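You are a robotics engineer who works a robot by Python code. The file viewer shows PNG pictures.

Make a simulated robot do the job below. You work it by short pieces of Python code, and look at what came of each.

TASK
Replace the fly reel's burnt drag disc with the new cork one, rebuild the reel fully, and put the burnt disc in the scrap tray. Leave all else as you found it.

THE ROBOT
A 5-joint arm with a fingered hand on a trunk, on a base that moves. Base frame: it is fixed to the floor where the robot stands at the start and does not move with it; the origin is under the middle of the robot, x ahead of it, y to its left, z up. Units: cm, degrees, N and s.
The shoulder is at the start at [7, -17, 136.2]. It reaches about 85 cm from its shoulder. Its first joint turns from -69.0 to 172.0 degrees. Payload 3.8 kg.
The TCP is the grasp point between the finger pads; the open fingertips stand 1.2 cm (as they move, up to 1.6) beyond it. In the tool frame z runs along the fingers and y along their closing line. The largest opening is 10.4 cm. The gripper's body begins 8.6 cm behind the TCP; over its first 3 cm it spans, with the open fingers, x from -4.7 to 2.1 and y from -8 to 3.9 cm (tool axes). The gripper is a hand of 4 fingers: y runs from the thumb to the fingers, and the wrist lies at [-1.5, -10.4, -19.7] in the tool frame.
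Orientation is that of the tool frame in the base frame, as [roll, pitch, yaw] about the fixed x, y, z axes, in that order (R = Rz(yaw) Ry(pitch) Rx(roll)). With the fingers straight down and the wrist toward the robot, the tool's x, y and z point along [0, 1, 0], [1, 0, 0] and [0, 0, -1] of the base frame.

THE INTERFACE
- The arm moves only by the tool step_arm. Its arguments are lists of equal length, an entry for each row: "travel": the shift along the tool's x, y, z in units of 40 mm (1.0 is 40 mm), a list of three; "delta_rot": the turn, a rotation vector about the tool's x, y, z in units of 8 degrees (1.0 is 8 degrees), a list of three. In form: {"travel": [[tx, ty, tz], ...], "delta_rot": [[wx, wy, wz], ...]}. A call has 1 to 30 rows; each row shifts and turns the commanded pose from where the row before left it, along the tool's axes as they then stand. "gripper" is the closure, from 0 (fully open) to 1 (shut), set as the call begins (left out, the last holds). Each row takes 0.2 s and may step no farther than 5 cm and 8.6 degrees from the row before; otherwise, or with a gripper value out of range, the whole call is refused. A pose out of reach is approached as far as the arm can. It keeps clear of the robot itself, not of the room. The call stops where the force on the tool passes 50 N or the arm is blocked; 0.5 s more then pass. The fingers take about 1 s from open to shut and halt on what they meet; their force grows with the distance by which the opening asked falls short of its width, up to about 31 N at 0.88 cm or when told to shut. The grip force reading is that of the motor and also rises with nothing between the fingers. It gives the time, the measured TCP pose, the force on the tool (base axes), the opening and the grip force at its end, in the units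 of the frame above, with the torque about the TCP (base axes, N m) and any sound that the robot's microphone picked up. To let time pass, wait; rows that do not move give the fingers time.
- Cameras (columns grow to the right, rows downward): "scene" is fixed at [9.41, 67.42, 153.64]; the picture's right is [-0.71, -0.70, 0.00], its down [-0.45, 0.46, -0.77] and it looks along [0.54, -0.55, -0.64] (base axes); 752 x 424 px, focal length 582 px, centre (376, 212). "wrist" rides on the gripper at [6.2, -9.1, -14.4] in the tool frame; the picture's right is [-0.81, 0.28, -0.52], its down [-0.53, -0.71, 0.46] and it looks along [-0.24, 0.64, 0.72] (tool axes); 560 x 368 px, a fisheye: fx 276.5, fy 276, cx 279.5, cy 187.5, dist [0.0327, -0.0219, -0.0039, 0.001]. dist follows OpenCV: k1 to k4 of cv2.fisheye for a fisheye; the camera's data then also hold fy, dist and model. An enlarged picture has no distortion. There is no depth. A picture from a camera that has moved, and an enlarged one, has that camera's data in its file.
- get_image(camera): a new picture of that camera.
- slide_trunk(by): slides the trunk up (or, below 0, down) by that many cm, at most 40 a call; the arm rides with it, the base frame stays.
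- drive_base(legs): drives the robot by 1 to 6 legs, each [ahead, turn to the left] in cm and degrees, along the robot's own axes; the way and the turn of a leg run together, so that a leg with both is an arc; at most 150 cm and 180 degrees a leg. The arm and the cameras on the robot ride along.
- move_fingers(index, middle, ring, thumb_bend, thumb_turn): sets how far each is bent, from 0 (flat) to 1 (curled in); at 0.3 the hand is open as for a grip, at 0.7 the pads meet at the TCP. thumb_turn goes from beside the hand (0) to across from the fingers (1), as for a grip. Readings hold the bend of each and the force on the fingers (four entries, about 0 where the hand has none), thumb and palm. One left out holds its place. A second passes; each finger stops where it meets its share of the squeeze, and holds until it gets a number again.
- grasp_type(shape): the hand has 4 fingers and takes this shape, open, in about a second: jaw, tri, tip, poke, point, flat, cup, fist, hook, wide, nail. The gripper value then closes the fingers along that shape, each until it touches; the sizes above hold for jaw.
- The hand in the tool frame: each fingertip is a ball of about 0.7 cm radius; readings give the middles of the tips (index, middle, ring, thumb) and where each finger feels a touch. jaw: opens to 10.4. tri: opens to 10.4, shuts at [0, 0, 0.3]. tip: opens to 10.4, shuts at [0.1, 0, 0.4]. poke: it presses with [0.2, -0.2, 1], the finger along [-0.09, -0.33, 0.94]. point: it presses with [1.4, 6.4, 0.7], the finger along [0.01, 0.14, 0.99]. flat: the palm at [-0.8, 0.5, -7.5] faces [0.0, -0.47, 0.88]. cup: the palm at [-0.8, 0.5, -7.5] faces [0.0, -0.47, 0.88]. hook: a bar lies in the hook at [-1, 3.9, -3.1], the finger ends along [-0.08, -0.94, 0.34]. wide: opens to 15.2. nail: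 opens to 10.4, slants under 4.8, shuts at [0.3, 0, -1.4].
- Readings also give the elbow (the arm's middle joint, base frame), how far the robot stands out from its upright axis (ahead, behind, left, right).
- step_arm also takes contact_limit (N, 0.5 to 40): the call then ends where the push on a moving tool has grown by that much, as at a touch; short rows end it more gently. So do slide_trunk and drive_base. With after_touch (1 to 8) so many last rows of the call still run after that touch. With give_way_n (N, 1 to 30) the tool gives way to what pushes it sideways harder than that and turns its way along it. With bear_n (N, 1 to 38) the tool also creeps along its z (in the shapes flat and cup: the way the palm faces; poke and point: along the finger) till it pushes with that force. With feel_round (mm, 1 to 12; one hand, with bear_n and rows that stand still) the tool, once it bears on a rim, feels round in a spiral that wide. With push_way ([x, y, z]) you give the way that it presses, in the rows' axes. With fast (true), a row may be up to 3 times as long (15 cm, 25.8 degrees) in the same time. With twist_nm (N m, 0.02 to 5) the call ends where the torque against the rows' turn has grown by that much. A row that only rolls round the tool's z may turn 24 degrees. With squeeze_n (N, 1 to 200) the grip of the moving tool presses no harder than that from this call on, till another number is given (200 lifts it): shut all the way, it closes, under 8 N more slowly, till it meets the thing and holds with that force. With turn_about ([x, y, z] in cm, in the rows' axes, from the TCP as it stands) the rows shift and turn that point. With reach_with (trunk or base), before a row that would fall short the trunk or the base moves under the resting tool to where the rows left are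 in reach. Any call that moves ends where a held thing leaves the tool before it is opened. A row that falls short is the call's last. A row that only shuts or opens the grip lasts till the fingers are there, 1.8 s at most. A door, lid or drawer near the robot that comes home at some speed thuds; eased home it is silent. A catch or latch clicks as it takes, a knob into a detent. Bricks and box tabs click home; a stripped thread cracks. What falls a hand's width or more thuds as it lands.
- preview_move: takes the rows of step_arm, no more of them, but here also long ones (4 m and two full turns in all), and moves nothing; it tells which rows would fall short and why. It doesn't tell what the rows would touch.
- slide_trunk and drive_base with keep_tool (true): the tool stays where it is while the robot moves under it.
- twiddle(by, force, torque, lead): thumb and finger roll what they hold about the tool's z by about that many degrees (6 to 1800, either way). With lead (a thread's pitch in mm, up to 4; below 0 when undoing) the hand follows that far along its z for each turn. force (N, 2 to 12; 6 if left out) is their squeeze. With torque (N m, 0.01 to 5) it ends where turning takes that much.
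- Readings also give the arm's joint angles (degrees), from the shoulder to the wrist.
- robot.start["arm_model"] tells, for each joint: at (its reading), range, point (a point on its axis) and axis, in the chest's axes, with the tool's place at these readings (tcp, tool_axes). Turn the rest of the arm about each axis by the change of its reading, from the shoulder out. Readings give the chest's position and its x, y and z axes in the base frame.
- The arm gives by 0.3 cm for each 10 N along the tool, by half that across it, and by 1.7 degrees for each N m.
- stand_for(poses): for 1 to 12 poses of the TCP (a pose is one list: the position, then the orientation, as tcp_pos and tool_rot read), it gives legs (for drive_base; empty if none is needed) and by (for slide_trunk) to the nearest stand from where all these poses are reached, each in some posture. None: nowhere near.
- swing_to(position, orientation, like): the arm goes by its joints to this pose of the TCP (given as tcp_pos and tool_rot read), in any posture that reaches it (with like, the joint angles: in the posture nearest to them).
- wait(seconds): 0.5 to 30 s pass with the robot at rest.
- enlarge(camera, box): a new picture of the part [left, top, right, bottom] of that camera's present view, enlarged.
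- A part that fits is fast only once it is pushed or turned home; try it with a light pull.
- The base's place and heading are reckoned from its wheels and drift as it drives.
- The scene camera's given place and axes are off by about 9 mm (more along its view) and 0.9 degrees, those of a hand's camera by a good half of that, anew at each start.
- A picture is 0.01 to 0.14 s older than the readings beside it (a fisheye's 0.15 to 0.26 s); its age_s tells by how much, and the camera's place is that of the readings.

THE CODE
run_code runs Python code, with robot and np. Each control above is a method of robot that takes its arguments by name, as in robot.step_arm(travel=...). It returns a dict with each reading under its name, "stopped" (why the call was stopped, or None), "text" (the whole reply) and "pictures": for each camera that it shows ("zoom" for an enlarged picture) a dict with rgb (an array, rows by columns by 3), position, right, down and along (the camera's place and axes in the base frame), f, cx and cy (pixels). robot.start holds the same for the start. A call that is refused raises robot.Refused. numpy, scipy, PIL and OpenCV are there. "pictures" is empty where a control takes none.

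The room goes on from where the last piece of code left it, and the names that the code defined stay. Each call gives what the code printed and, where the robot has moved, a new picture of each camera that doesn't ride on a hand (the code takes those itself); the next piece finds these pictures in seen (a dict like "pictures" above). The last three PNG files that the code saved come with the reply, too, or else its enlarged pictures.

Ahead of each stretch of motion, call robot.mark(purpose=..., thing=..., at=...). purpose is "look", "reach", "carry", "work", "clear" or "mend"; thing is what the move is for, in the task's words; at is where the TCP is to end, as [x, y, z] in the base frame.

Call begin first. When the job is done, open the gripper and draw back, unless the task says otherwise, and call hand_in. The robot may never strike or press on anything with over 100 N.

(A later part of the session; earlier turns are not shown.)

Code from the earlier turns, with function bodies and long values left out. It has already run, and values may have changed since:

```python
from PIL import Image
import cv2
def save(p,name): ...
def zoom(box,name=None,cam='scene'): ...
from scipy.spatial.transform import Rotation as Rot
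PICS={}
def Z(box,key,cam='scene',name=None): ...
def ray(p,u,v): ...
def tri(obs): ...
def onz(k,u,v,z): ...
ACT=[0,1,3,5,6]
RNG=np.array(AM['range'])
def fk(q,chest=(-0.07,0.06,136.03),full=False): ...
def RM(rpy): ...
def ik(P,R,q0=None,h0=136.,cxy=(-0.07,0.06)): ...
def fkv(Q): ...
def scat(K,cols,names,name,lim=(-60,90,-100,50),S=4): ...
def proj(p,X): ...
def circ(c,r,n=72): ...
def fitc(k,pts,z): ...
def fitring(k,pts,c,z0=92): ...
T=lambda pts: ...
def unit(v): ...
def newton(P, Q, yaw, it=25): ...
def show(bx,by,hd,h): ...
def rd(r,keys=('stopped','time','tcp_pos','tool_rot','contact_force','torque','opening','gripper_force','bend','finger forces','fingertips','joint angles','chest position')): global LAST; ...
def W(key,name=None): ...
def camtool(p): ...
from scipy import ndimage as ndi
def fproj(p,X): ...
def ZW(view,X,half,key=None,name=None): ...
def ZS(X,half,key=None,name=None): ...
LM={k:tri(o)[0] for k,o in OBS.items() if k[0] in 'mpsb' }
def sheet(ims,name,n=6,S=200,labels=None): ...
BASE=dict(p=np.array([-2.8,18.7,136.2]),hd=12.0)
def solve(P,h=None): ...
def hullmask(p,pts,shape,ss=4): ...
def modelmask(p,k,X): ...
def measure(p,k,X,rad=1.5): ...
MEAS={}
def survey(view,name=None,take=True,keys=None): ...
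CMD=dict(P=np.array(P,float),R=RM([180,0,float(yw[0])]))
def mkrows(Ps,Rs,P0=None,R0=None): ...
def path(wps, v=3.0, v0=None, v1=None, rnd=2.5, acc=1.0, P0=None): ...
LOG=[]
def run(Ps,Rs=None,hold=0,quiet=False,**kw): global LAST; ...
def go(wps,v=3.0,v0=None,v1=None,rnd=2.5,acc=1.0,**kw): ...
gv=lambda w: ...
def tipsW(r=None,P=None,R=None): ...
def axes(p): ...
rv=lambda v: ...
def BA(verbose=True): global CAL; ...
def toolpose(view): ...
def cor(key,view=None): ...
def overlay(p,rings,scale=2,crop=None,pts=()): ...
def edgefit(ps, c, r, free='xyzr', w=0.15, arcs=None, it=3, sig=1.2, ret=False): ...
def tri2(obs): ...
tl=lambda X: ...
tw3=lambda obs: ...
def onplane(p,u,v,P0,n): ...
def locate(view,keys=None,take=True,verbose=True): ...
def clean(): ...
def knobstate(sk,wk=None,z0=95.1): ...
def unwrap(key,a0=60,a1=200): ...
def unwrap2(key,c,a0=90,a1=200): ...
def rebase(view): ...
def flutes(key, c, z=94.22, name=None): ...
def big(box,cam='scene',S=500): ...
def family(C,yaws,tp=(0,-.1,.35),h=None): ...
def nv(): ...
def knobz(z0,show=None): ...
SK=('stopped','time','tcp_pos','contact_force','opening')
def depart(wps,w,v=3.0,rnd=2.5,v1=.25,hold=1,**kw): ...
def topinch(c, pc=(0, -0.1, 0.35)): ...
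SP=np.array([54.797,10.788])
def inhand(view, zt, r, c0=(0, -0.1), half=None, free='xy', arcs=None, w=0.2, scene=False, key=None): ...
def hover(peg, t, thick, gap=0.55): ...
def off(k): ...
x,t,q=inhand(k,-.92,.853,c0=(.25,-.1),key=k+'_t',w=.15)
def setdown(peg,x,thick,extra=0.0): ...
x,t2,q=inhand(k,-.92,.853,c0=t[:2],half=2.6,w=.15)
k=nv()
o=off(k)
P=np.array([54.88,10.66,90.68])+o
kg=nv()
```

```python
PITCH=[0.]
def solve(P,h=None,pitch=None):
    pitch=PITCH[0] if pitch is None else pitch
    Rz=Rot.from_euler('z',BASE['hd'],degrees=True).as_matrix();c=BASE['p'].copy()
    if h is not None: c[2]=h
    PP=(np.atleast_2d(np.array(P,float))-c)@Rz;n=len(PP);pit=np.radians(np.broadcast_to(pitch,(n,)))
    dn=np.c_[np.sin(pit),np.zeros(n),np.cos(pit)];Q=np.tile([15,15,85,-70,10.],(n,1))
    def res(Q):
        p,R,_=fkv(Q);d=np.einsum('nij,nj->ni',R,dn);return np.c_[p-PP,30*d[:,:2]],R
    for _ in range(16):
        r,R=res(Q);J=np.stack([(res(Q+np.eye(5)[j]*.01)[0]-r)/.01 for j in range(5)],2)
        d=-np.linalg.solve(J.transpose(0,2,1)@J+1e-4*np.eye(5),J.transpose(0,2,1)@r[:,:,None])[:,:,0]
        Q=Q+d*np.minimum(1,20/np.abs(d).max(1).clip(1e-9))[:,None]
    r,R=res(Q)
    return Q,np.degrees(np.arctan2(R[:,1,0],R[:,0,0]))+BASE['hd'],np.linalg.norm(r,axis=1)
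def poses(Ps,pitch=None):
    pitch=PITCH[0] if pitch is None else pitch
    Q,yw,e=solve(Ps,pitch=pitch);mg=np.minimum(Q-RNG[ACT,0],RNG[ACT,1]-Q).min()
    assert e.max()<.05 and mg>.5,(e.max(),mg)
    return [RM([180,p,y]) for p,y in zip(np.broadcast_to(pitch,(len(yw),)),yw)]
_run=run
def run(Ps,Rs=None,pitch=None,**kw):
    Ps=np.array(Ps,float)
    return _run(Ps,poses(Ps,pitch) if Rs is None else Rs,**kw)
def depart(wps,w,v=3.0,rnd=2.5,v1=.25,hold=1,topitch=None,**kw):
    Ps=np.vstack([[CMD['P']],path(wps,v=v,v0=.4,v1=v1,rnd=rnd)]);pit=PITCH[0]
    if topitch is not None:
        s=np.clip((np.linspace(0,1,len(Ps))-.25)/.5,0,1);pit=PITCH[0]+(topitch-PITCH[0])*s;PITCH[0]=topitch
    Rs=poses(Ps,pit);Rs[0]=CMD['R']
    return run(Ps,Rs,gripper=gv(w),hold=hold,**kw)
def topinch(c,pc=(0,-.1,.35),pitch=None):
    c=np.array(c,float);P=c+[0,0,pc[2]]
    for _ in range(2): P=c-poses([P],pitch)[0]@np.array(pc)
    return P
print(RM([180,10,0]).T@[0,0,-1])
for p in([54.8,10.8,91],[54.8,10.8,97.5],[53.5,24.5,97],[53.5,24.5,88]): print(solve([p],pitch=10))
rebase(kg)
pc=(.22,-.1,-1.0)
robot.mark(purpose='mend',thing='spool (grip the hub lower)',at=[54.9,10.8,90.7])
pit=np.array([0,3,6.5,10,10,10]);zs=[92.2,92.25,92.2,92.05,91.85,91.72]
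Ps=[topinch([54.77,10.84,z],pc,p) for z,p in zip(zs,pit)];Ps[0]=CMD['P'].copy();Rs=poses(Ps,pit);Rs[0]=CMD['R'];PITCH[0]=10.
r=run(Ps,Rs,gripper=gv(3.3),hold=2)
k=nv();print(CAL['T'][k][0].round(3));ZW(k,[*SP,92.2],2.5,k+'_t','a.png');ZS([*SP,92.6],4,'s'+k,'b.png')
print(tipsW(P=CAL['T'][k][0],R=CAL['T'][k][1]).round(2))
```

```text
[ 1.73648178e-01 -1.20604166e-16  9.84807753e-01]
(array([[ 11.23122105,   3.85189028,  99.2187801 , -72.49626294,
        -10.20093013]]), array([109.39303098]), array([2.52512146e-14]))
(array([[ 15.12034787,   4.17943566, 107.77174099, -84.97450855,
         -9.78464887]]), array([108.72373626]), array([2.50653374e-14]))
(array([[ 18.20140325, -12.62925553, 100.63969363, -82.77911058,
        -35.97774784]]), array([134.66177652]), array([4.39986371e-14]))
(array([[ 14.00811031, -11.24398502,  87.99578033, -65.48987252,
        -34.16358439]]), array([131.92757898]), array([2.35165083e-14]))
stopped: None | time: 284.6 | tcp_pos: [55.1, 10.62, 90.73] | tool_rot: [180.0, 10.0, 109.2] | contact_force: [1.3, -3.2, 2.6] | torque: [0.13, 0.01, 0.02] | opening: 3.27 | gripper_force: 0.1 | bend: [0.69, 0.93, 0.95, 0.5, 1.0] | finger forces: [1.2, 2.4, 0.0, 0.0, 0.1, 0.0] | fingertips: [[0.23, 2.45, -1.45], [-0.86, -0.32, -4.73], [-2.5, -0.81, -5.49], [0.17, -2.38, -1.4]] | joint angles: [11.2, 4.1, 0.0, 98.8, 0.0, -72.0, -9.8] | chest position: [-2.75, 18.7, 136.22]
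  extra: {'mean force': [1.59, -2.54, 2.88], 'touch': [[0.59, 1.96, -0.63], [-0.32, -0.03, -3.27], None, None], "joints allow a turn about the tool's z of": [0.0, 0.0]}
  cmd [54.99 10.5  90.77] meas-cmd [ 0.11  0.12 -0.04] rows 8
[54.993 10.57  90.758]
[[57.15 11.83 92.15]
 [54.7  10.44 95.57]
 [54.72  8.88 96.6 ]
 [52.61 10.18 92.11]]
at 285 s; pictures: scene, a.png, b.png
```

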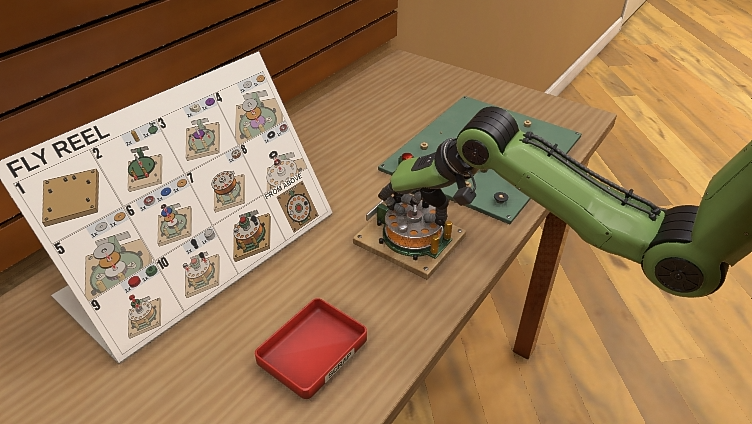

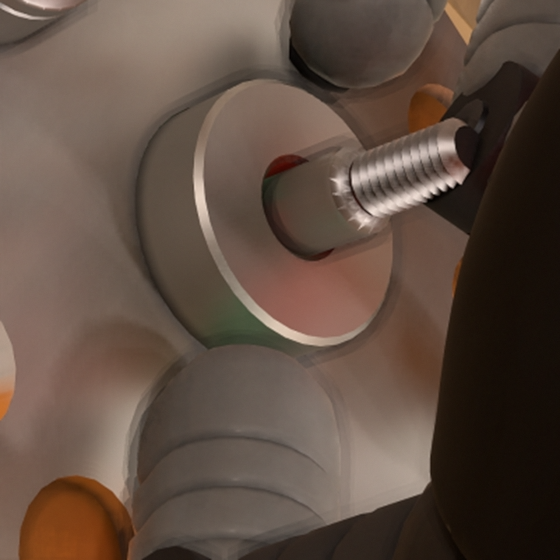

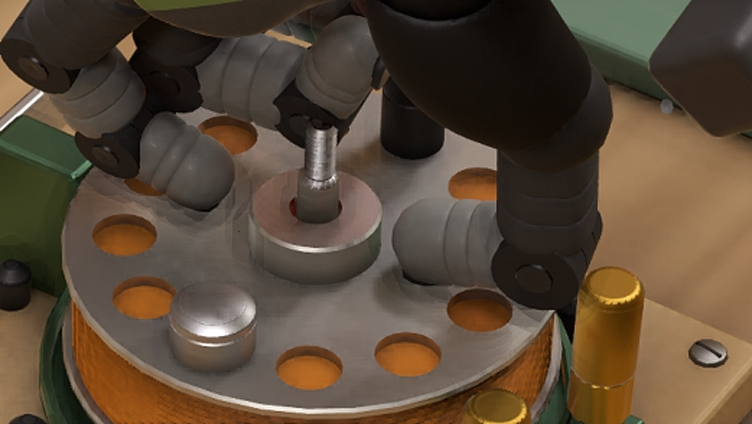

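```python
P=CMD['P']+[-.03,-.17,0];PITCH[0]=9.
r=run([P,P],gripper=1.0,squeeze_n=10,hold=6)
kg=nv();print('grip',CAL['T'][kg][0].round(3),P.round(3));ZW(kg,[*SP,92.2],2.5,kg+'_t','a.png');ZS([*SP,92.6],4,'s'+kg,'b.png')
print(tipsW(P=CAL['T'][kg][0],R=CAL['T'][kg][1]).round(2))
```

```text
stopped: None | time: 286.7 | tcp_pos: [54.92, 10.55, 90.72] | tool_rot: [179.9, 8.9, 107.2] | contact_force: [0.8, -1.3, 1.9] | torque: [0.03, 0.01, -0.02] | opening: 1.98 | gripper_force: 9.8 | bend: [0.72, 0.99, 1.0, 0.5, 1.0] | finger forces: [9.7, 0.0, 0.1, 0.0, 8.8, 0.1] | fingertips: [[0.31, 1.63, -1.37], [-0.84, -0.34, -5.63], [-2.45, -0.6, -6.52], [0.21, -1.79, -1.49]] | joint angles: [11.1, 4.4, 0.0, 98.9, 0.0, -72.2, -7.6] | chest position: [-2.77, 18.73, 136.22]
  extra: {'mean force': [1.3, -0.56, 1.94], 'touch': [[0.24, 1.22, -1.08], None, None, [0.55, -1.33, -1.33]], "joints allow a turn about the tool's z of": [0.0, 0.0]}
  cmd [54.96 10.33 90.77] meas-cmd [-0.04  0.22 -0.05] rows 8
grip [54.941 10.45  90.728] [54.961 10.333 90.773]
[[56.34 11.43 92.03]
 [54.6  10.39 96.42]
 [54.78  8.93 97.55]
 [53.1  10.34 92.17]]
at 287 s; pictures: scene, a.png, b.png
```

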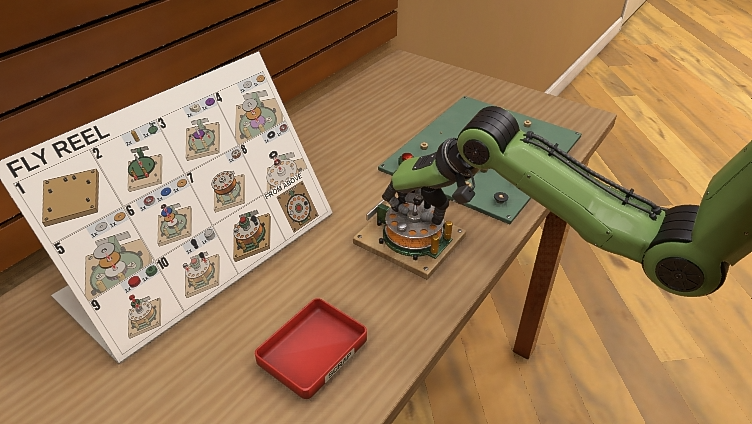

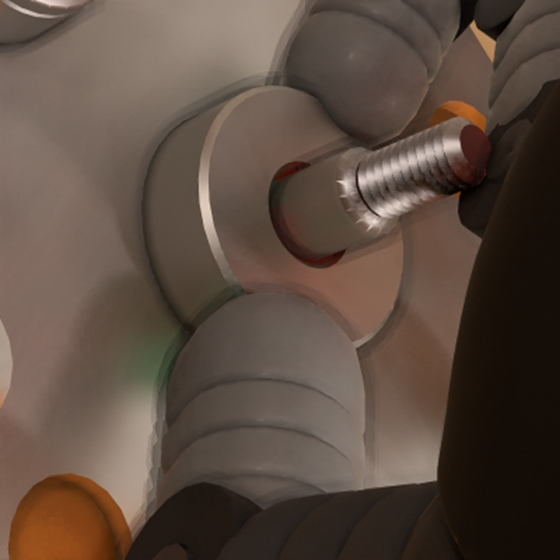

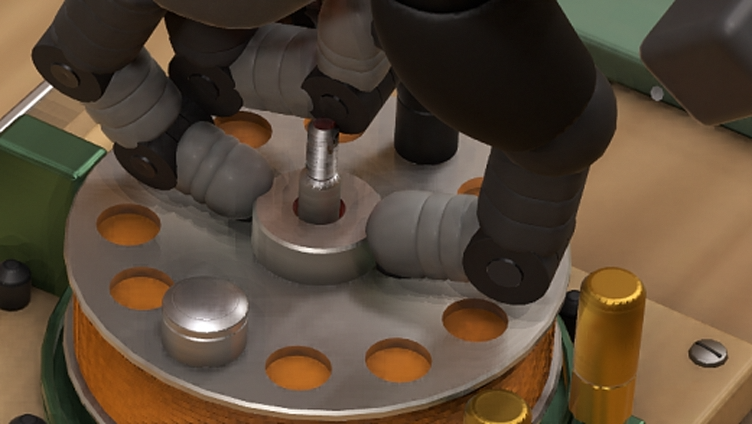

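```python
robot.mark(purpose='carry',thing='spool',at=[53.5,24.5,88.2])
P=CMD['P'].copy()
r=go([P+[0.02,0.05,1.3]],v=.35,v0=.15,v1=.25,hold=3)
k=nv();print(CAL['T'][k][0].round(3));ZW(k,[*SP,93.4],2.5,k+'_t','a.png');ZS([*SP,91.5],7,'s'+k,'b.png')
for kk,zz in((kg,92.185),(k,93.4)):
    x,q=edgefit([cor(kk+'_t'),cor('s'+kk)],[54.77,10.83,zz],1.184,'xyz',w=.12);P,R=CAL['T'][kk];print(x,q,(R.T@(x[:3]-P)).round(3))
```

```text
stopped: None | time: 288.4 | tcp_pos: [54.92, 10.37, 92.08] | tool_rot: [180.0, 9.1, 107.2] | contact_force: [-0.5, 0.6, -0.4] | torque: [0.0, -0.03, 0.01] | opening: 1.89 | gripper_force: 9.9 | bend: [0.72, 1.0, 1.0, 0.5, 1.0] | finger forces: [8.3, 0.1, 0.1, 0.0, 8.9, 0.1] | fingertips: [[0.36, 1.54, -1.36], [-0.78, -0.23, -5.86], [-2.54, -0.38, -6.48], [0.2, -1.81, -1.53]] | joint angles: [11.7, 4.6, 0.0, 100.7, 0.0, -74.6, -7.6] | chest position: [-2.74, 18.75, 136.22]
  extra: {'mean force': [0.15, 0.35, -0.91], 'touch': [[0.11, 1.07, -0.82], None, None, [0.02, -1.33, -0.69]], "joints allow a turn about the tool's z of": [0.0, 0.0]}
  cmd [54.98 10.38 92.07] meas-cmd [-0.06 -0.01  0.01] rows 7
[54.988 10.409 91.949]
[54.66  10.946 92.224  1.184] (134, 0.75) [ 0.318 -0.12  -1.565]
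[54.918 10.841 93.297  1.184] (61, 0.57) [ 0.215  0.062 -1.399]
at 288 s; pictures: scene, a.png, b.png
```

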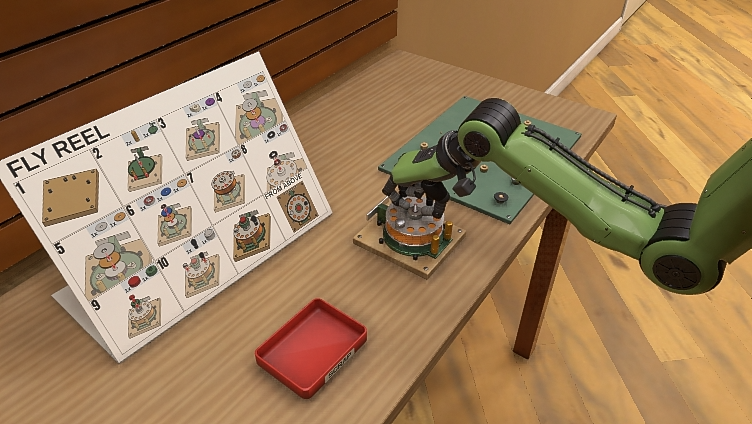

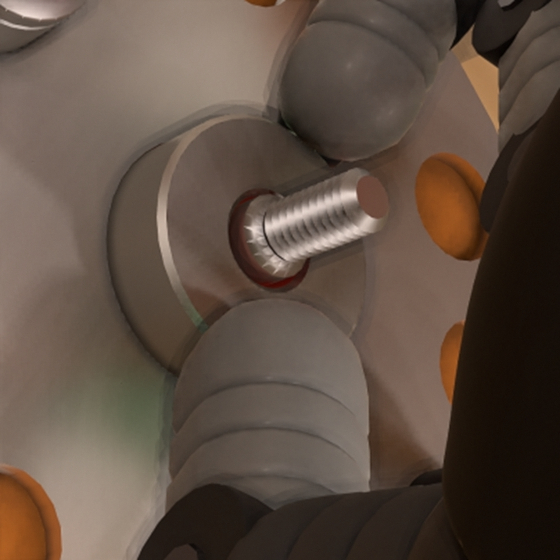

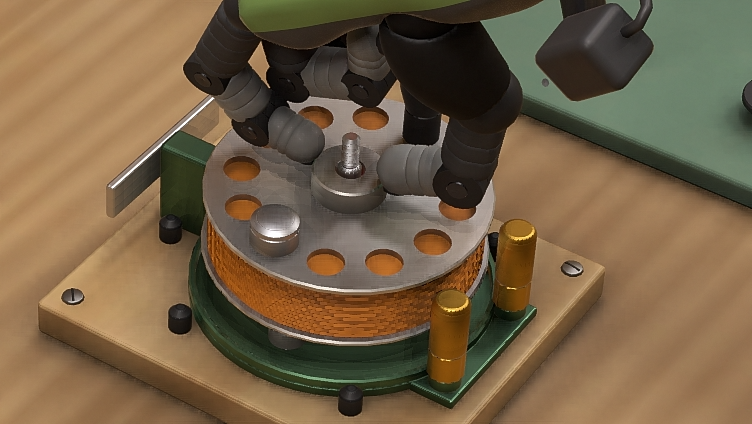

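```python
def hubfit(k,z0,c):
    P,R=CAL['T'][k];key=k+'_t'
    ZS([*c,z0-.5],3,'s'+k+'h')
    x,q=edgefit([cor(key),cor('s'+k+'h')],[*c,z0],1.184,'xyz',w=.15,arcs=[[(-100,20)],[(-60,60)]]);return x,q,(R.T@(x[:3]-P)).round(3)
print(hubfit(k,93.2,[54.8,10.8]))
a=PICS[k+'_t']
P=CMD['P'].copy()
r=go([P+[0,0,5.2]],v=.7,v0=.2,v1=.3,hold=2)
k2=nv();print(CAL['T'][k2][0].round(3));ZW(k2,[*SP,98.6],2.5,k2+'_t','a.png');ZS([*SP,93],7,'s'+k2,'b.png')
print(hubfit(k2,98.4,[54.8,10.8]))
```

```text
(array([54.374, 10.945, 93.599,  1.184]), (35, 0.54), array([ 0.425, -0.427, -1.739]))
stopped: None | time: 290.5 | tcp_pos: [54.94, 10.37, 97.23] | tool_rot: [179.9, 9.1, 106.6] | contact_force: [0.3, 0.8, -0.7] | torque: [0.0, 0.0, -0.01] | opening: 1.82 | gripper_force: 9.8 | bend: [0.72, 1.0, 1.0, 0.5, 1.0] | finger forces: [9.3, 0.1, 0.0, 0.0, 9.7, 0.0] | fingertips: [[0.36, 1.54, -1.36], [-0.78, -0.23, -5.86], [-2.54, -0.38, -6.48], [0.2, -1.81, -1.53]] | joint angles: [14.9, 4.9, 0.0, 107.5, 0.0, -84.6, -7.4] | chest position: [-2.73, 18.74, 136.22]
  extra: {'mean force': [0.27, -0.04, -1.23], 'touch': [[0.12, 1.05, -0.78], None, None, [0.11, -1.29, -0.67]], "joints allow a turn about the tool's z of": [0.0, 0.0]}
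  cmd [54.98 10.38 97.27] meas-cmd [-0.04 -0.01 -0.04] rows 10
[54.973 10.371 97.171]
(array([54.932, 10.743, 98.114,  1.184]), (26, 0.42), array([ 0.213,  0.068, -0.99 ]))
at 291 s; pictures: scene, a.png, b.png
```

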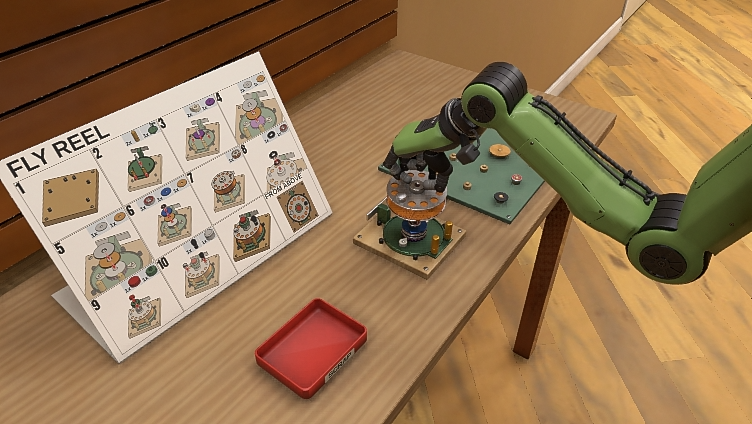

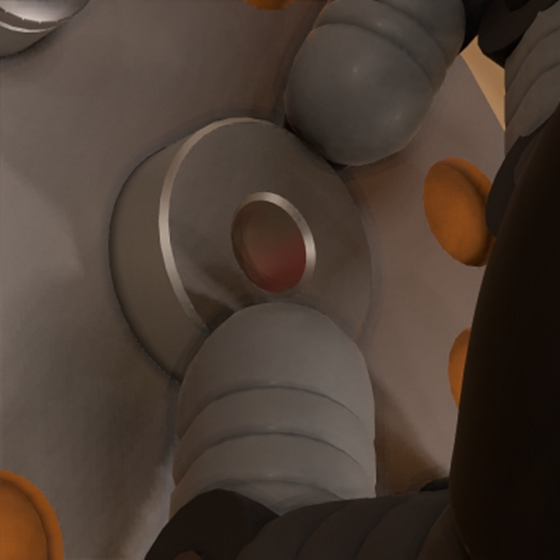

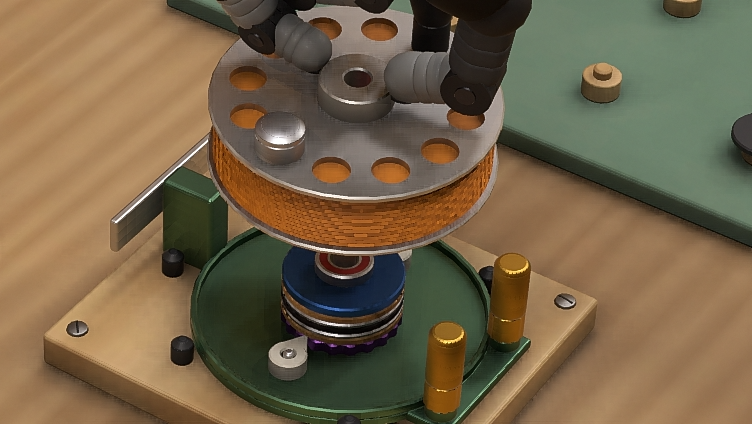

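```python
sr=cor('s_reel');print([onz(sr,u,v,z).round(2) for u,v,z in((444,381,87.5),(444,404,86.3),(156,243,87.5),(156,264,86.3))])
st=cor('s_tray');print([onz(st,u,v,88.6).round(1) for u,v in((402,33),(585,140),(362,368),(175,228))])
r=go([[54.9,11.5,97.8],[53.6,23.5,96.5],[53.5,24.0,92],[53.5,24.0,89.1]],v=2.0,v0=.4,v1=.3,rnd=[.8,3,2],acc=.5,quiet=True)
P=CMD['P'].copy()
r=run([P-[0,0,d] for d in np.arange(.15,1.0,.15)],contact_limit=2.5,hold=2)
k=nv();print(CAL['T'][k][0].round(3),[kk for (v,kk) in MEAS if v==k]);ZS([53.3,24.3,88],7,'s'+k,'a.png');ZS([*SP,90],3.5,'s_stack','b.png')
```

```text
[array([47.16, 16.05, 87.5 ]), array([47.02, 16.1 , 86.3 ]), array([61.42, 18.55, 87.5 ]), array([61.4, 18.6, 86.3])]
[array([54.7, 32.2, 88.6]), array([45.7, 30.9, 88.6]), array([44.1, 43.2, 88.6]), array([53.4, 44.2, 88.6])]
stopped: None | time: 294.4 | tcp_pos: [53.83, 22.07, 95.32] | tool_rot: [179.9, 9.1, 128.5] | contact_force: [-0.3, 0.0, -0.6] | torque: [-0.03, 0.0, 0.02] | opening: 1.82 | gripper_force: 9.5 | bend: [0.72, 1.0, 1.0, 0.5, 1.0] | finger forces: [9.3, 0.0, 0.0, 0.0, 9.7, 0.1] | fingertips: [[0.36, 1.54, -1.36], [-0.78, -0.23, -5.86], [-2.54, -0.38, -6.48], [0.2, -1.81, -1.53]] | joint angles: [16.3, -9.5, 0.0, 100.9, 0.0, -80.4, -29.9] | chest position: [-2.73, 18.76, 136.22]
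  extra: {'mean force': [-0.07, 0.36, -0.95], 'touch': [[0.14, 1.16, -0.77], None, None, [0.09, -1.28, -0.65]], "joints allow a turn about the tool's z of": [0.0, 0.0]}
  cmd [53.5 24.  88.2] meas-cmd [ 0.33 -1.93  7.12] rows 8
[53.745 22.028 95.449] ['b_nl']
at 294 s; pictures: scene, a.png, b.png
```

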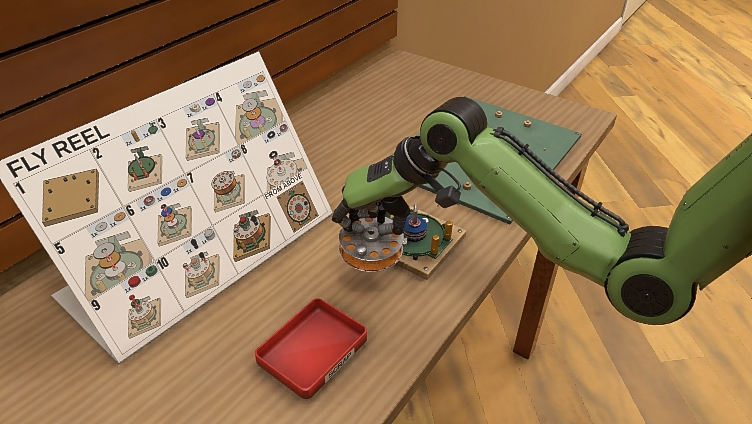

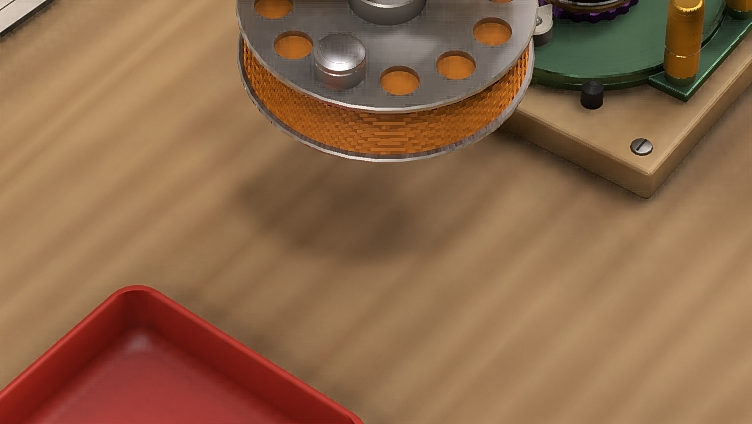

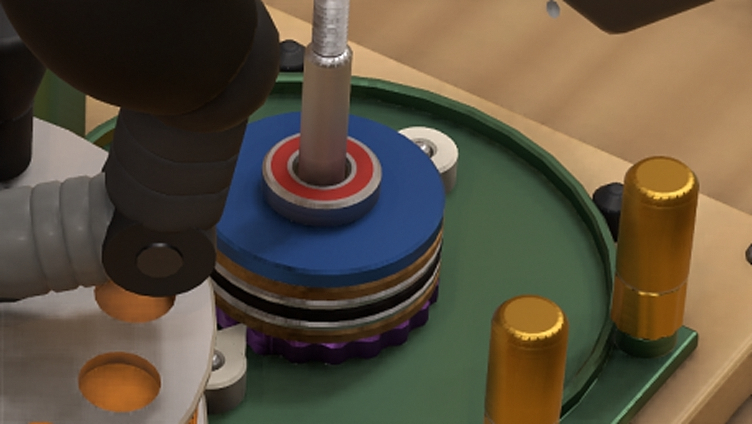

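```python
print(LOG[-2][2]['text'][-700:])
rebase(k)
def preview(Ps,pitch=None,P0=None,R0=None):
    Ps=np.array(Ps,float);Rs=poses(Ps,pitch);tr,dr=mkrows(Ps,Rs,P0,R0)
    return robot.preview_move(travel=tr,delta_rot=dr)['text']
for tgt in([53.5,24,88.3],[55,24,88.3],[57,24.2,88.3],[59,24.5,88.3],[61,24.5,88.3]):
    print(tgt,solve([tgt])[0].round(0),preview(path([[tgt[0],tgt[1],94],tgt],v=2)))
```

```text
, 0.0, 0.1, 9.7, 0.0]
fingertips: [[0.36, 1.54, -1.36], [-0.78, -0.23, -5.86], [-2.54, -0.38, -6.48], [0.2, -1.81, -1.53]]
touch: [[0.12, 1.18, -0.88], -, -, [0.15, -1.33, -0.67]]
joint angles: [16.9, -9.6, 0.0, 102.0, 0.0, -82.1, -29.9]
elbow: [18.72, 11.67, 105.16]
out of reach, approached as far as the arm can: row 8 (row 8: the arm would meet the robot's body; short by 1.5 cm and 2.0 degrees)
joints allow a turn about the tool's z of: [0.0, 0.0]
trunk travel left (down, up): [-81.4, 12.6]
robot x, y, heading: [-2.85, 18.72, 11.9]
stands out: [61.1, 27.2, 30.9, 30.9]
chest position: [-2.75, 18.72, 136.22]
chest axes: [[0.978, 0.2087, 0.0], [-0.2087, 0.978, 0.0004], [0.0001, -0.0004, 1.0]]
[53.5, 24, 88.3] [[ 14. -11.  89. -66. -32.]] would fall short: row 1, 2, 3 (row 1: the arm would meet the robot's body; short by 0.6 cm and 1.0 degrees; no clear posture reaches the last pose from here; it does with the base -10.0 cm ahead and 0.0 to the left and the trunk moved by -15.0; with reach_with the robot looks for a place from which the rows are in reach)
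fingertips at the last pose, as now bent (base frame): [[54.4, 25.3, 89.6], [53.3, 23.9, 94.2], [54.1, 22.5, 95.1], [51.8, 23.1, 89.7]]
[55, 24, 88.3] [[ 16. -10.  86. -65. -30.]] would fall short: row 1, 2, 3 (row 1: the arm would meet the robot's body; short by 0.5 cm and 0.0 degrees; no clear posture reaches the last pose from here; it does with the base -10.0 cm ahead and 0.0 to the left and the trunk moved by -15.0; with reach_with the robot looks for a place from which the rows are in reach)
fingertips at the last pose, as now bent (base frame): [[55.9, 25.3, 89.6], [54.8, 23.9, 94.2], [55.6, 22.5, 95.1], [53.3, 23.1, 89.7]]
[57, 24.2, 88.3] [[ 20.  -9.  81. -64. -29.]] every row is in reach
fingertips at the last pose, as now bent (base frame): [[57.9, 25.5, 89.6], [56.8, 24.1, 94.2], [57.6, 22.7, 95.1], [55.3, 23.3, 89.7]]
[59, 24.5, 88.3] [[ 24.  -9.  75. -62. -28.]] every row is in reach
fingertips at the last pose, as now bent (base frame): [[59.9, 25.8, 89.6], [58.8, 24.4, 94.2], [59.6, 23.0, 95.1], [57.3, 23.6, 89.8]]
[61, 24.5, 88.3] [[ 27.  -8.  69. -59. -26.]] every row is in reach
fingertips at the last pose, as now bent (base frame): [[62.0, 25.7, 89.6], [60.8, 24.3, 94.2], [61.5, 23.0, 95.1], [59.3, 23.7, 89.8]]
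at 294 s; pictures: scene
```

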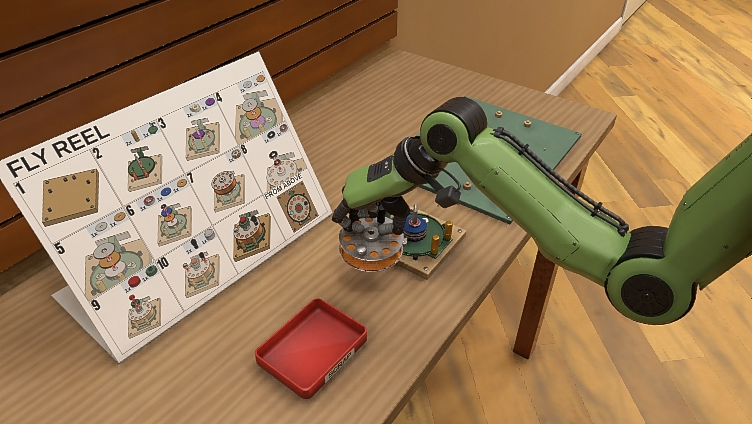

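```python
def run(Ps,Rs=None,pitch=None,**kw):
    Ps=np.array(Ps,float);Rs=poses(Ps,pitch) if Rs is None else Rs
    tr,dr=mkrows(Ps,Rs);t=robot.preview_move(travel=tr,delta_rot=dr)['text']
    assert 'every row is in reach' in t,t
    r=_run(Ps,Rs,**kw)
    if 'out of reach' in r['text'] or r['stopped']: print('!!',r['stopped'],[l for l in r['text'].split('\n') if 'out of reach' in l])
    if 'sound' in r['text']: print('SOUND',[l for l in r['text'].split('\n') if 'sound' in l])
    return r
r=go([[58.5,23.8,94.5],[58.5,24.0,92],[58.5,24.0,89.0]],v=1.6,v0=.4,v1=.3,rnd=[2,1],acc=.5,quiet=True)
P=CMD['P'].copy()
r=run([P-[0,0,d] for d in np.arange(.15,1.0,.15)],contact_limit=2.5,hold=2)
k=nv();print(CAL['T'][k][0].round(3),[kk for (v,kk) in MEAS if v==k]);ZS([58.3,24.3,88],7,'s'+k,'a.png');ZS([*SP,90],3.5,'s_stack','b.png')
```

```text
stopped: stopped in row 5: the force on the tool changed by as much as was asked; the commanded pose now lies on the row's line, as far along as the tool got | time: 298.2 | tcp_pos: [58.58, 24.07, 88.6] | tool_rot: [179.8, 9.1, 127.1] | contact_force: [-0.1, -0.2, 0.5] | torque: [0.01, -0.01, 0.0] | opening: 1.8 | gripper_force: 10.5 | bend: [0.72, 1.0, 1.0, 0.5, 1.0] | finger forces: [9.9, 0.1, 0.1, 0.1, 9.3, 0.1] | fingertips: [[0.28, 1.6, -1.35], [-0.78, -0.23, -5.86], [-2.54, -0.38, -6.48], [0.12, -1.79, -1.55]] | joint angles: [22.1, -8.5, 0.0, 77.8, 0.0, -62.8, -27.6] | chest position: [-2.75, 18.75, 136.22]
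  extra: {'touch': [[0.08, 1.24, -0.81], None, None, [0.28, -1.33, -0.79]], "joints allow a turn about the tool's z of": [0.0, 0.0], 'stopped in row 5': "the force on the tool changed by as much as was asked; the commanded pose now lies on the row's line, as far along as the tool got"}
  cmd [58.5 24.  88.1] meas-cmd [0.08 0.07 0.5 ] rows 8
!! stopped in row 5: the force on the tool changed by as much as was asked; the commanded pose now lies on the row's line, as far along as the tool got []
[58.607 23.968 88.639] []
at 298 s; pictures: scene, a.png, b.png
```

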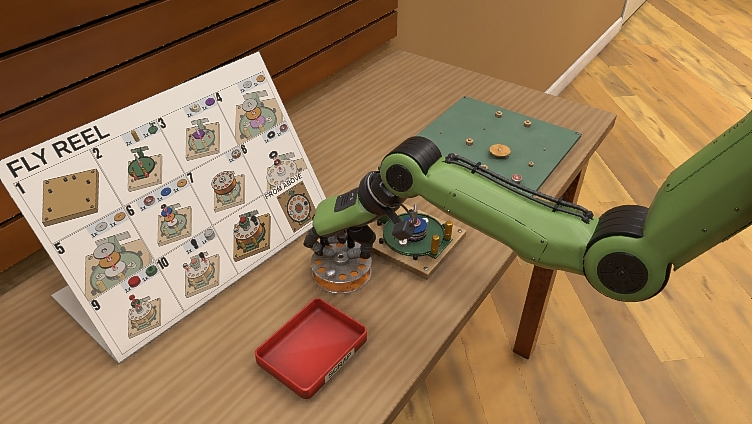

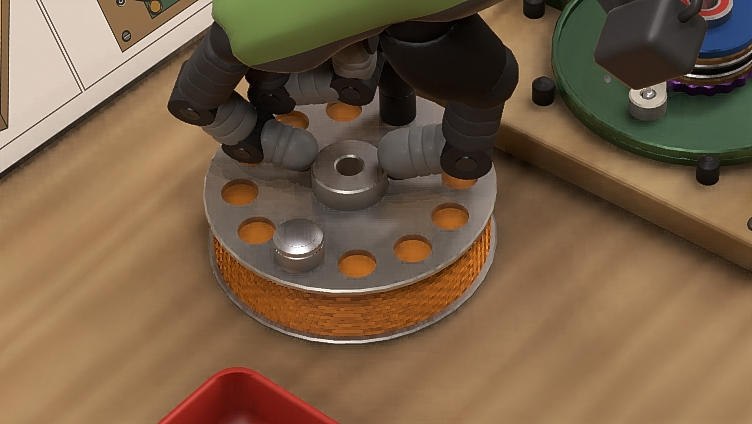

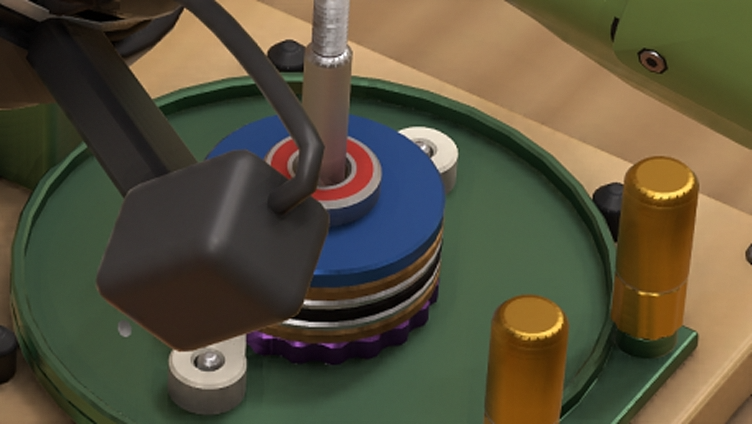

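```python
s=cor('s_stack')
print('bearing red',fitring(s,[(275,185),(300,198),(324,201),(350,196),(372,172),(350,141)],SP,90.5))
print('blue top',fitring(s,[(444,195),(420,245),(380,268),(324,276),(400,135)],SP,90))
d=unit(np.r_[s['position'][:2]-SP,0]);a0=np.arctan2(d[1],d[0])
def sideview(p,c,r,z0,z1,a=(-40,85),n=400,m=700):
    b=np.arctan2(*(p['position'][:2]-c)[::-1]);A=b+np.radians(np.linspace(*a,m));out=[]
    for z in np.linspace(z1,z0,n):
        uv=proj(p,np.c_[c[0]+r*np.cos(A),c[1]+r*np.sin(A),np.full(m,z)])
        out.append(np.stack([ndi.map_coordinates(p['rgb'][...,ch].astype(float),uv.T[::-1],order=1) for ch in range(3)],1))
    im=np.clip(np.array(out)*1.3,0,255).astype(np.uint8).copy()
    for z in np.arange(np.ceil(z0*10)/10,z1,.1):
        y=int((z1-z)/(z1-z0)*(n-1));cv2.line(im,(0,y),(14 if round(z*10)%5 else 30,y),(255,255,0),1)
        if round(z*10)%5==0: cv2.putText(im,'%.1f'%z,(32,y+4),0,.45,(255,255,0),1)
    return im
Image.fromarray(sideview(s,SP,2.08,87.8,90.6,n=700,m=900)).save('a.png')
```

```text
bearing red (array([90.33,  0.87]), np.float64(0.03))
blue top (array([89.76,  2.09]), np.float64(0.01))
at 298 s; pictures: a.png
```

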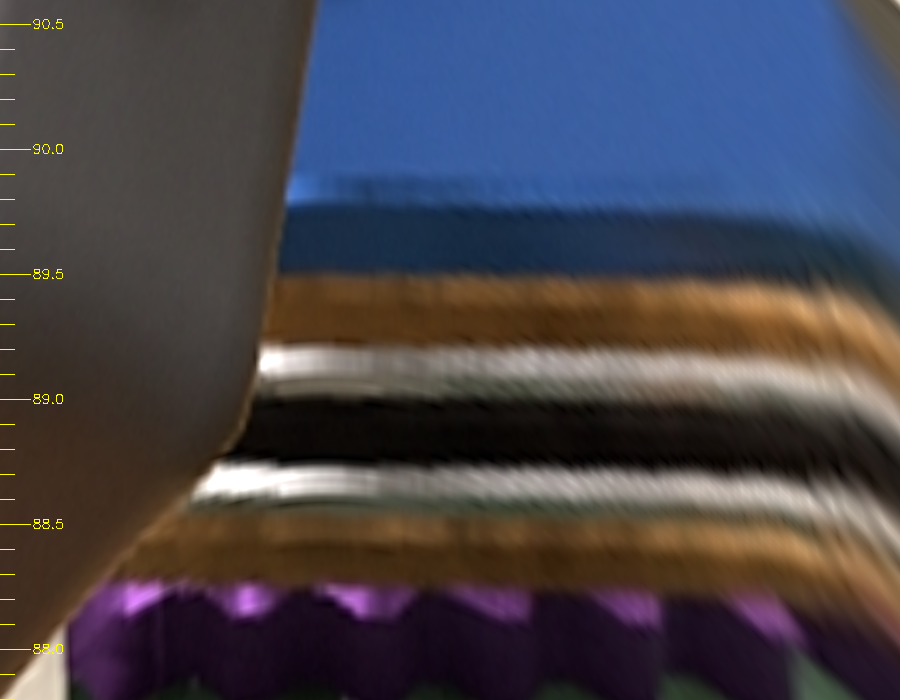

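```python
def prof(key,view,pts,xx):
    P,R=CAL['T'][view];p=cor(key)
    return {n:(R.T@(onplane(p,u,v,P+R[:,0]*(xx if len(o)==0 else o[0]),R[:,0])-P))[1:].round(2) for n,(u,v,*o) in pts.items()}
print('nail 3.29',prof('s3','w3',dict(tip=(295,131,.14),dip=(243,107),pip=(208,40),ttip=(411,182,.1),tip_j=(457,204,.9)),.75))
print('tip 4.83',prof('s4tips','w4',dict(),.7))
Image.fromarray(PICS['s4tips']['rgb']).save('a.png')
sp=cor('s_spool')
print('stem',[onz(sp,u,v,91.0).round(2) for u,v in((160,117),(178,100),(234,126),(213,144))])
print('plate',[onz(sp,u,v,91.0).round(2) for u,v in((96,166),(220,56))])
print('posts',[onz(sp,u,v,91.42).round(2) for u,v in((508,297),(583,212))])
print(tri([(cor('s_reel'),249,118),(cor('w1_reel'),372,203),(cor('w2_reel'),355,50)]))
Image.fromarray(cv2.resize(PICS['s3']['rgb'][0:260,150:550],None,fx=3,fy=3,interpolation=cv2.INTER_CUBIC)).save('b.png')
Image.fromarray(cv2.resize(PICS['w2_reel']['rgb'][0:200,220:480],None,fx=3,fy=3,interpolation=cv2.INTER_CUBIC)).save('c.png')
```

```text
nail 3.29 {'tip': array([ 2.14, -1.37]), 'dip': array([ 3.87, -1.87]), 'pip': array([ 5.41, -3.84]), 'ttip': array([-2.6 , -1.53]), 'tip_j': array([-4.95, -2.24])}
tip 4.83 {}
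stem [array([61.5 , 12.69, 91.  ]), array([61.67, 11.78, 91.  ]), array([59.71, 11.49, 91.  ]), array([59.58, 12.5 , 91.  ])]
plate [array([61.24, 15.52, 91.  ]), array([62.23,  9.44, 91.  ])]
posts [array([49.2 , 11.93, 91.42]), array([49.98,  7.79, 91.42])]
(array([61.64807995, 12.4138712 , 90.52892227]), [np.float64(0.25086068859968497), np.float64(0.4133094015265245), np.float64(0.2177254842147191)])
at 298 s; pictures: a.png, b.png, c.png
```

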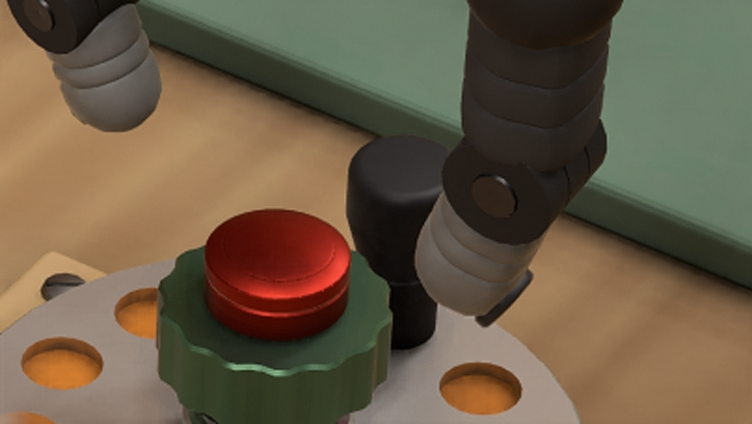

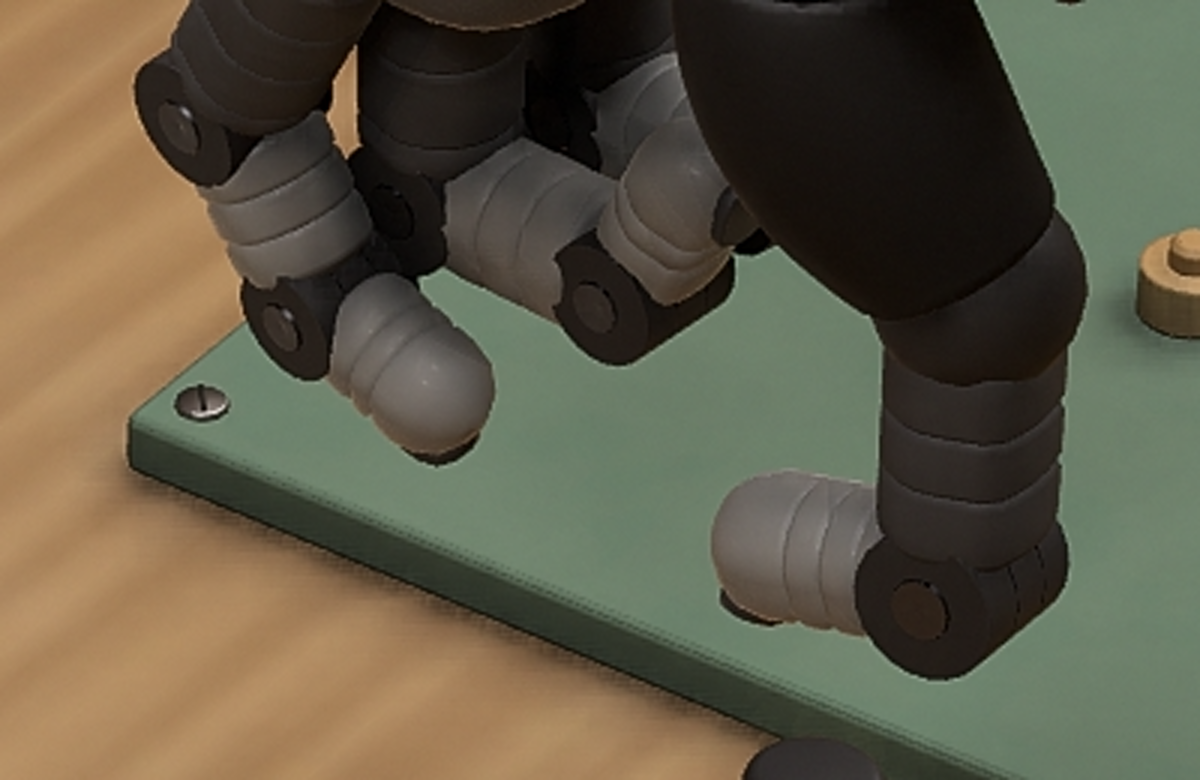

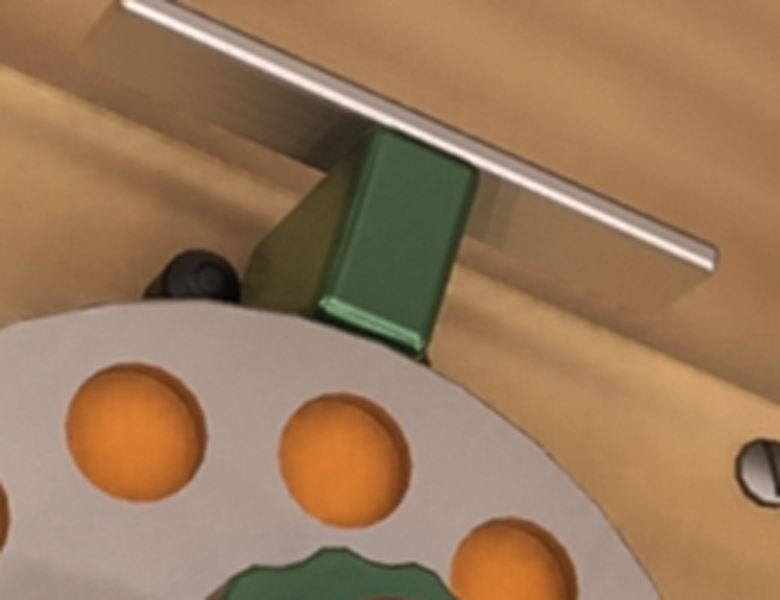

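```python
CMD['P']=np.array([58.5,24.0,88.58]);SPOOL_T=(CAL['T'][k][0].copy(),CAL['T'][k][1].copy())
robot.mark(purpose='reach',thing='upper drag discs with bearing',at=[54.9,10.8,89.7])
P=CMD['P'].copy()
r=depart([P+[0,0,6.5],[55.6,13,98.2],[54.9,10.8,97.5]],3.4,v=2.4,rnd=[2,2.5],topitch=-3.,hold=0,v1=.5)
r=robot.grasp_type(shape='tip');rd(r,SK)
ZS([58.3,24.3,88],7,'s_spoolT','c.png')
r=go([[54.9,10.8,92.5]],v=1.2,v0=.4,v1=.25,gripper=gv(4.9),hold=3)
k=nv();print(CAL['T'][k][0].round(3),[kk for (v,kk) in MEAS if v==k]);ZW(k,[*SP,90],3.5,k+'_t','a.png');ZS([*SP,91],5,'s'+k,'b.png')
print(tipsW(P=CAL['T'][k][0],R=CAL['T'][k][1]).round(2))
```

```text
stopped: None | time: 302.2 | tcp_pos: [54.83, 10.69, 97.57] | tool_rot: [180.0, -2.9, 88.9] | contact_force: [-0.4, 0.2, -0.4] | torque: [0.04, 0.0, 0.03] | opening: 3.34 | gripper_force: 0.1 | bend: [0.68, 0.93, 0.95, 0.49, 1.0] | finger forces: [0.0, 0.0, 0.0, 0.1, 0.1, 0.0] | fingertips: [[0.22, 2.41, -1.27], [-0.75, -0.33, -4.68], [-2.48, -0.65, -5.59], [0.15, -2.49, -1.48]] | joint angles: [14.8, 6.0, 0.0, 108.0, 0.0, -86.3, 14.6] | chest position: [-2.75, 18.75, 136.22]
  extra: {"joints allow a turn about the tool's z of": [0.0, 0.0]}
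  cmd [54.9 10.8 97.5] meas-cmd [-0.07 -0.11  0.07] rows 11
stopped: None | time: 303.1 | tcp_pos: [54.84, 10.68, 97.55] | contact_force: [0.1, 0.3, 0.8] | opening: 9.25
stopped: None | time: 305.2 | tcp_pos: [54.88, 10.72, 92.5] | tool_rot: [-179.9, -3.0, 89.4] | contact_force: [0.1, 0.0, 0.6] | torque: [-0.03, 0.02, 0.0] | opening: 4.86 | gripper_force: 0.1 | bend: [0.51, 0.93, 0.95, 0.51, 1.0] | finger forces: [0.0, 0.0, 0.0, 0.1, 0.1, 0.1] | fingertips: [[0.04, 3.24, 0.44], [-0.88, -0.36, -4.65], [-2.48, -0.65, -5.59], [0.04, -3.35, 0.34]] | joint angles: [11.7, 5.7, 0.0, 101.5, 0.0, -76.6, 14.3] | chest position: [-2.75, 18.75, 136.22]
  extra: {'mean force': [-0.01, 0.12, -0.05], "joints allow a turn about the tool's z of": [0.0, 0.0]}
  cmd [54.9 10.8 92.5] meas-cmd [-0.02 -0.08  0.  ] rows 8
[54.947 10.696 92.459] ['p2', 'p4', 'b_nl', 'b_nr', 'b_fl']
[[58.19 10.73 92.01]
 [54.59  9.58 97.06]
 [54.29  7.93 97.91]
 [51.6  10.79 92.13]]
at 305 s; pictures: scene, c.png, a.png, b.png
```

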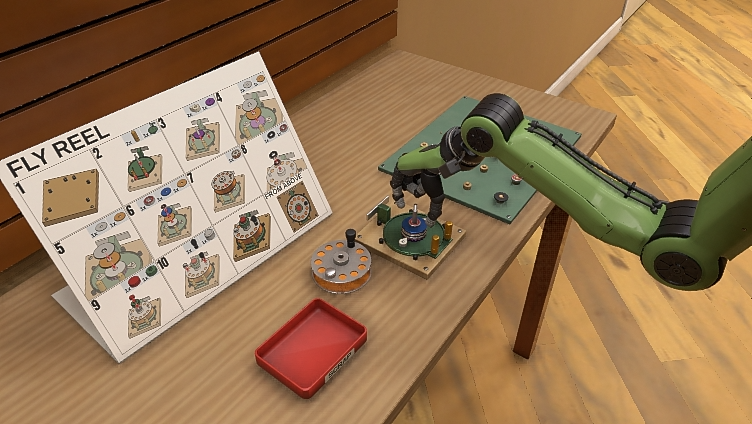

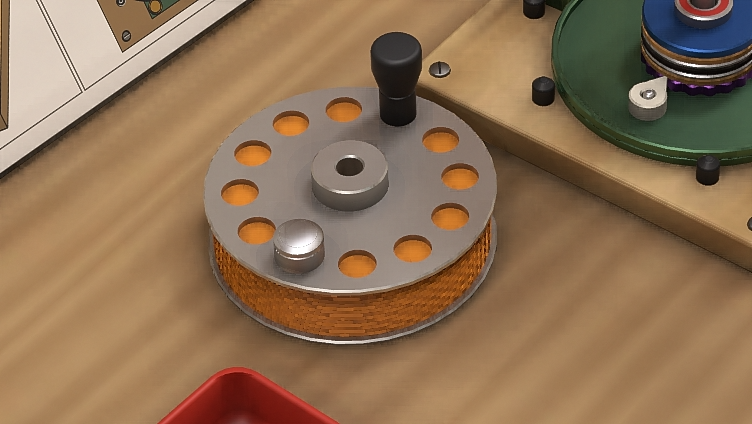

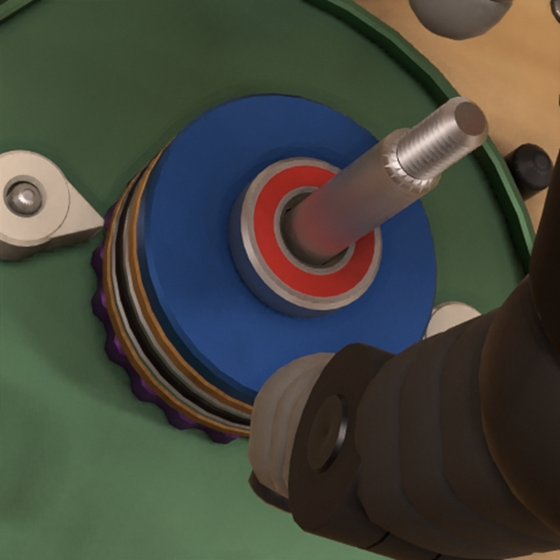

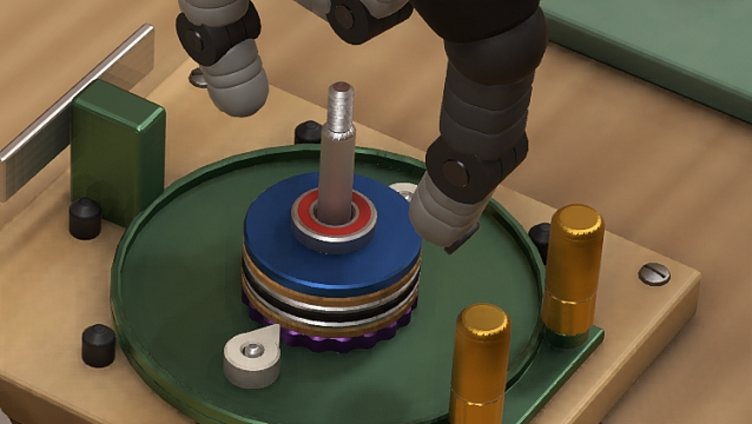

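```python
Z([398,212,432,248],'s_stk');wv=cor(k+'_t');sv=cor('s_stk')
print('tip',edgefit([wv,cor('s'+k)],[*SP,94.19],.21,'xyz',w=.07))
print('bearing',edgefit([wv,sv],[*SP,90.33],.853,'xyzr',w=.1))
xb,q=edgefit([wv,sv],[*SP,89.78],2.09,'xyzr',w=.12,arcs=[[(100,260)],[(110,250)]]);print('blue far',xb,q)
xb2,q=edgefit([wv,sv],[*SP,89.78],2.09,'xyzr',w=.08);print('blue all',xb2,q)
Image.fromarray(np.hstack([sideview(sv,xb2[:2],2.09,88.0,90.1,a=(-70,70),n=630,m=600),sideview(wv,xb2[:2],2.09,88.0,90.1,a=(-70,60),n=630,m=600)])).save('a.png')
Image.fromarray(sv['rgb']).save('b.png')
```

```text
tip (array([54.649, 10.913, 94.27 ,  0.21 ]), (132, 0.95))
bearing (array([54.643, 10.927, 90.521,  0.854]), (150, 0.99))
blue far [54.658 10.903 89.999  2.038] (87, 0.9)
blue all [54.743 10.811 89.84   2.091] (116, 0.9)
at 305 s; pictures: a.png, b.png
```

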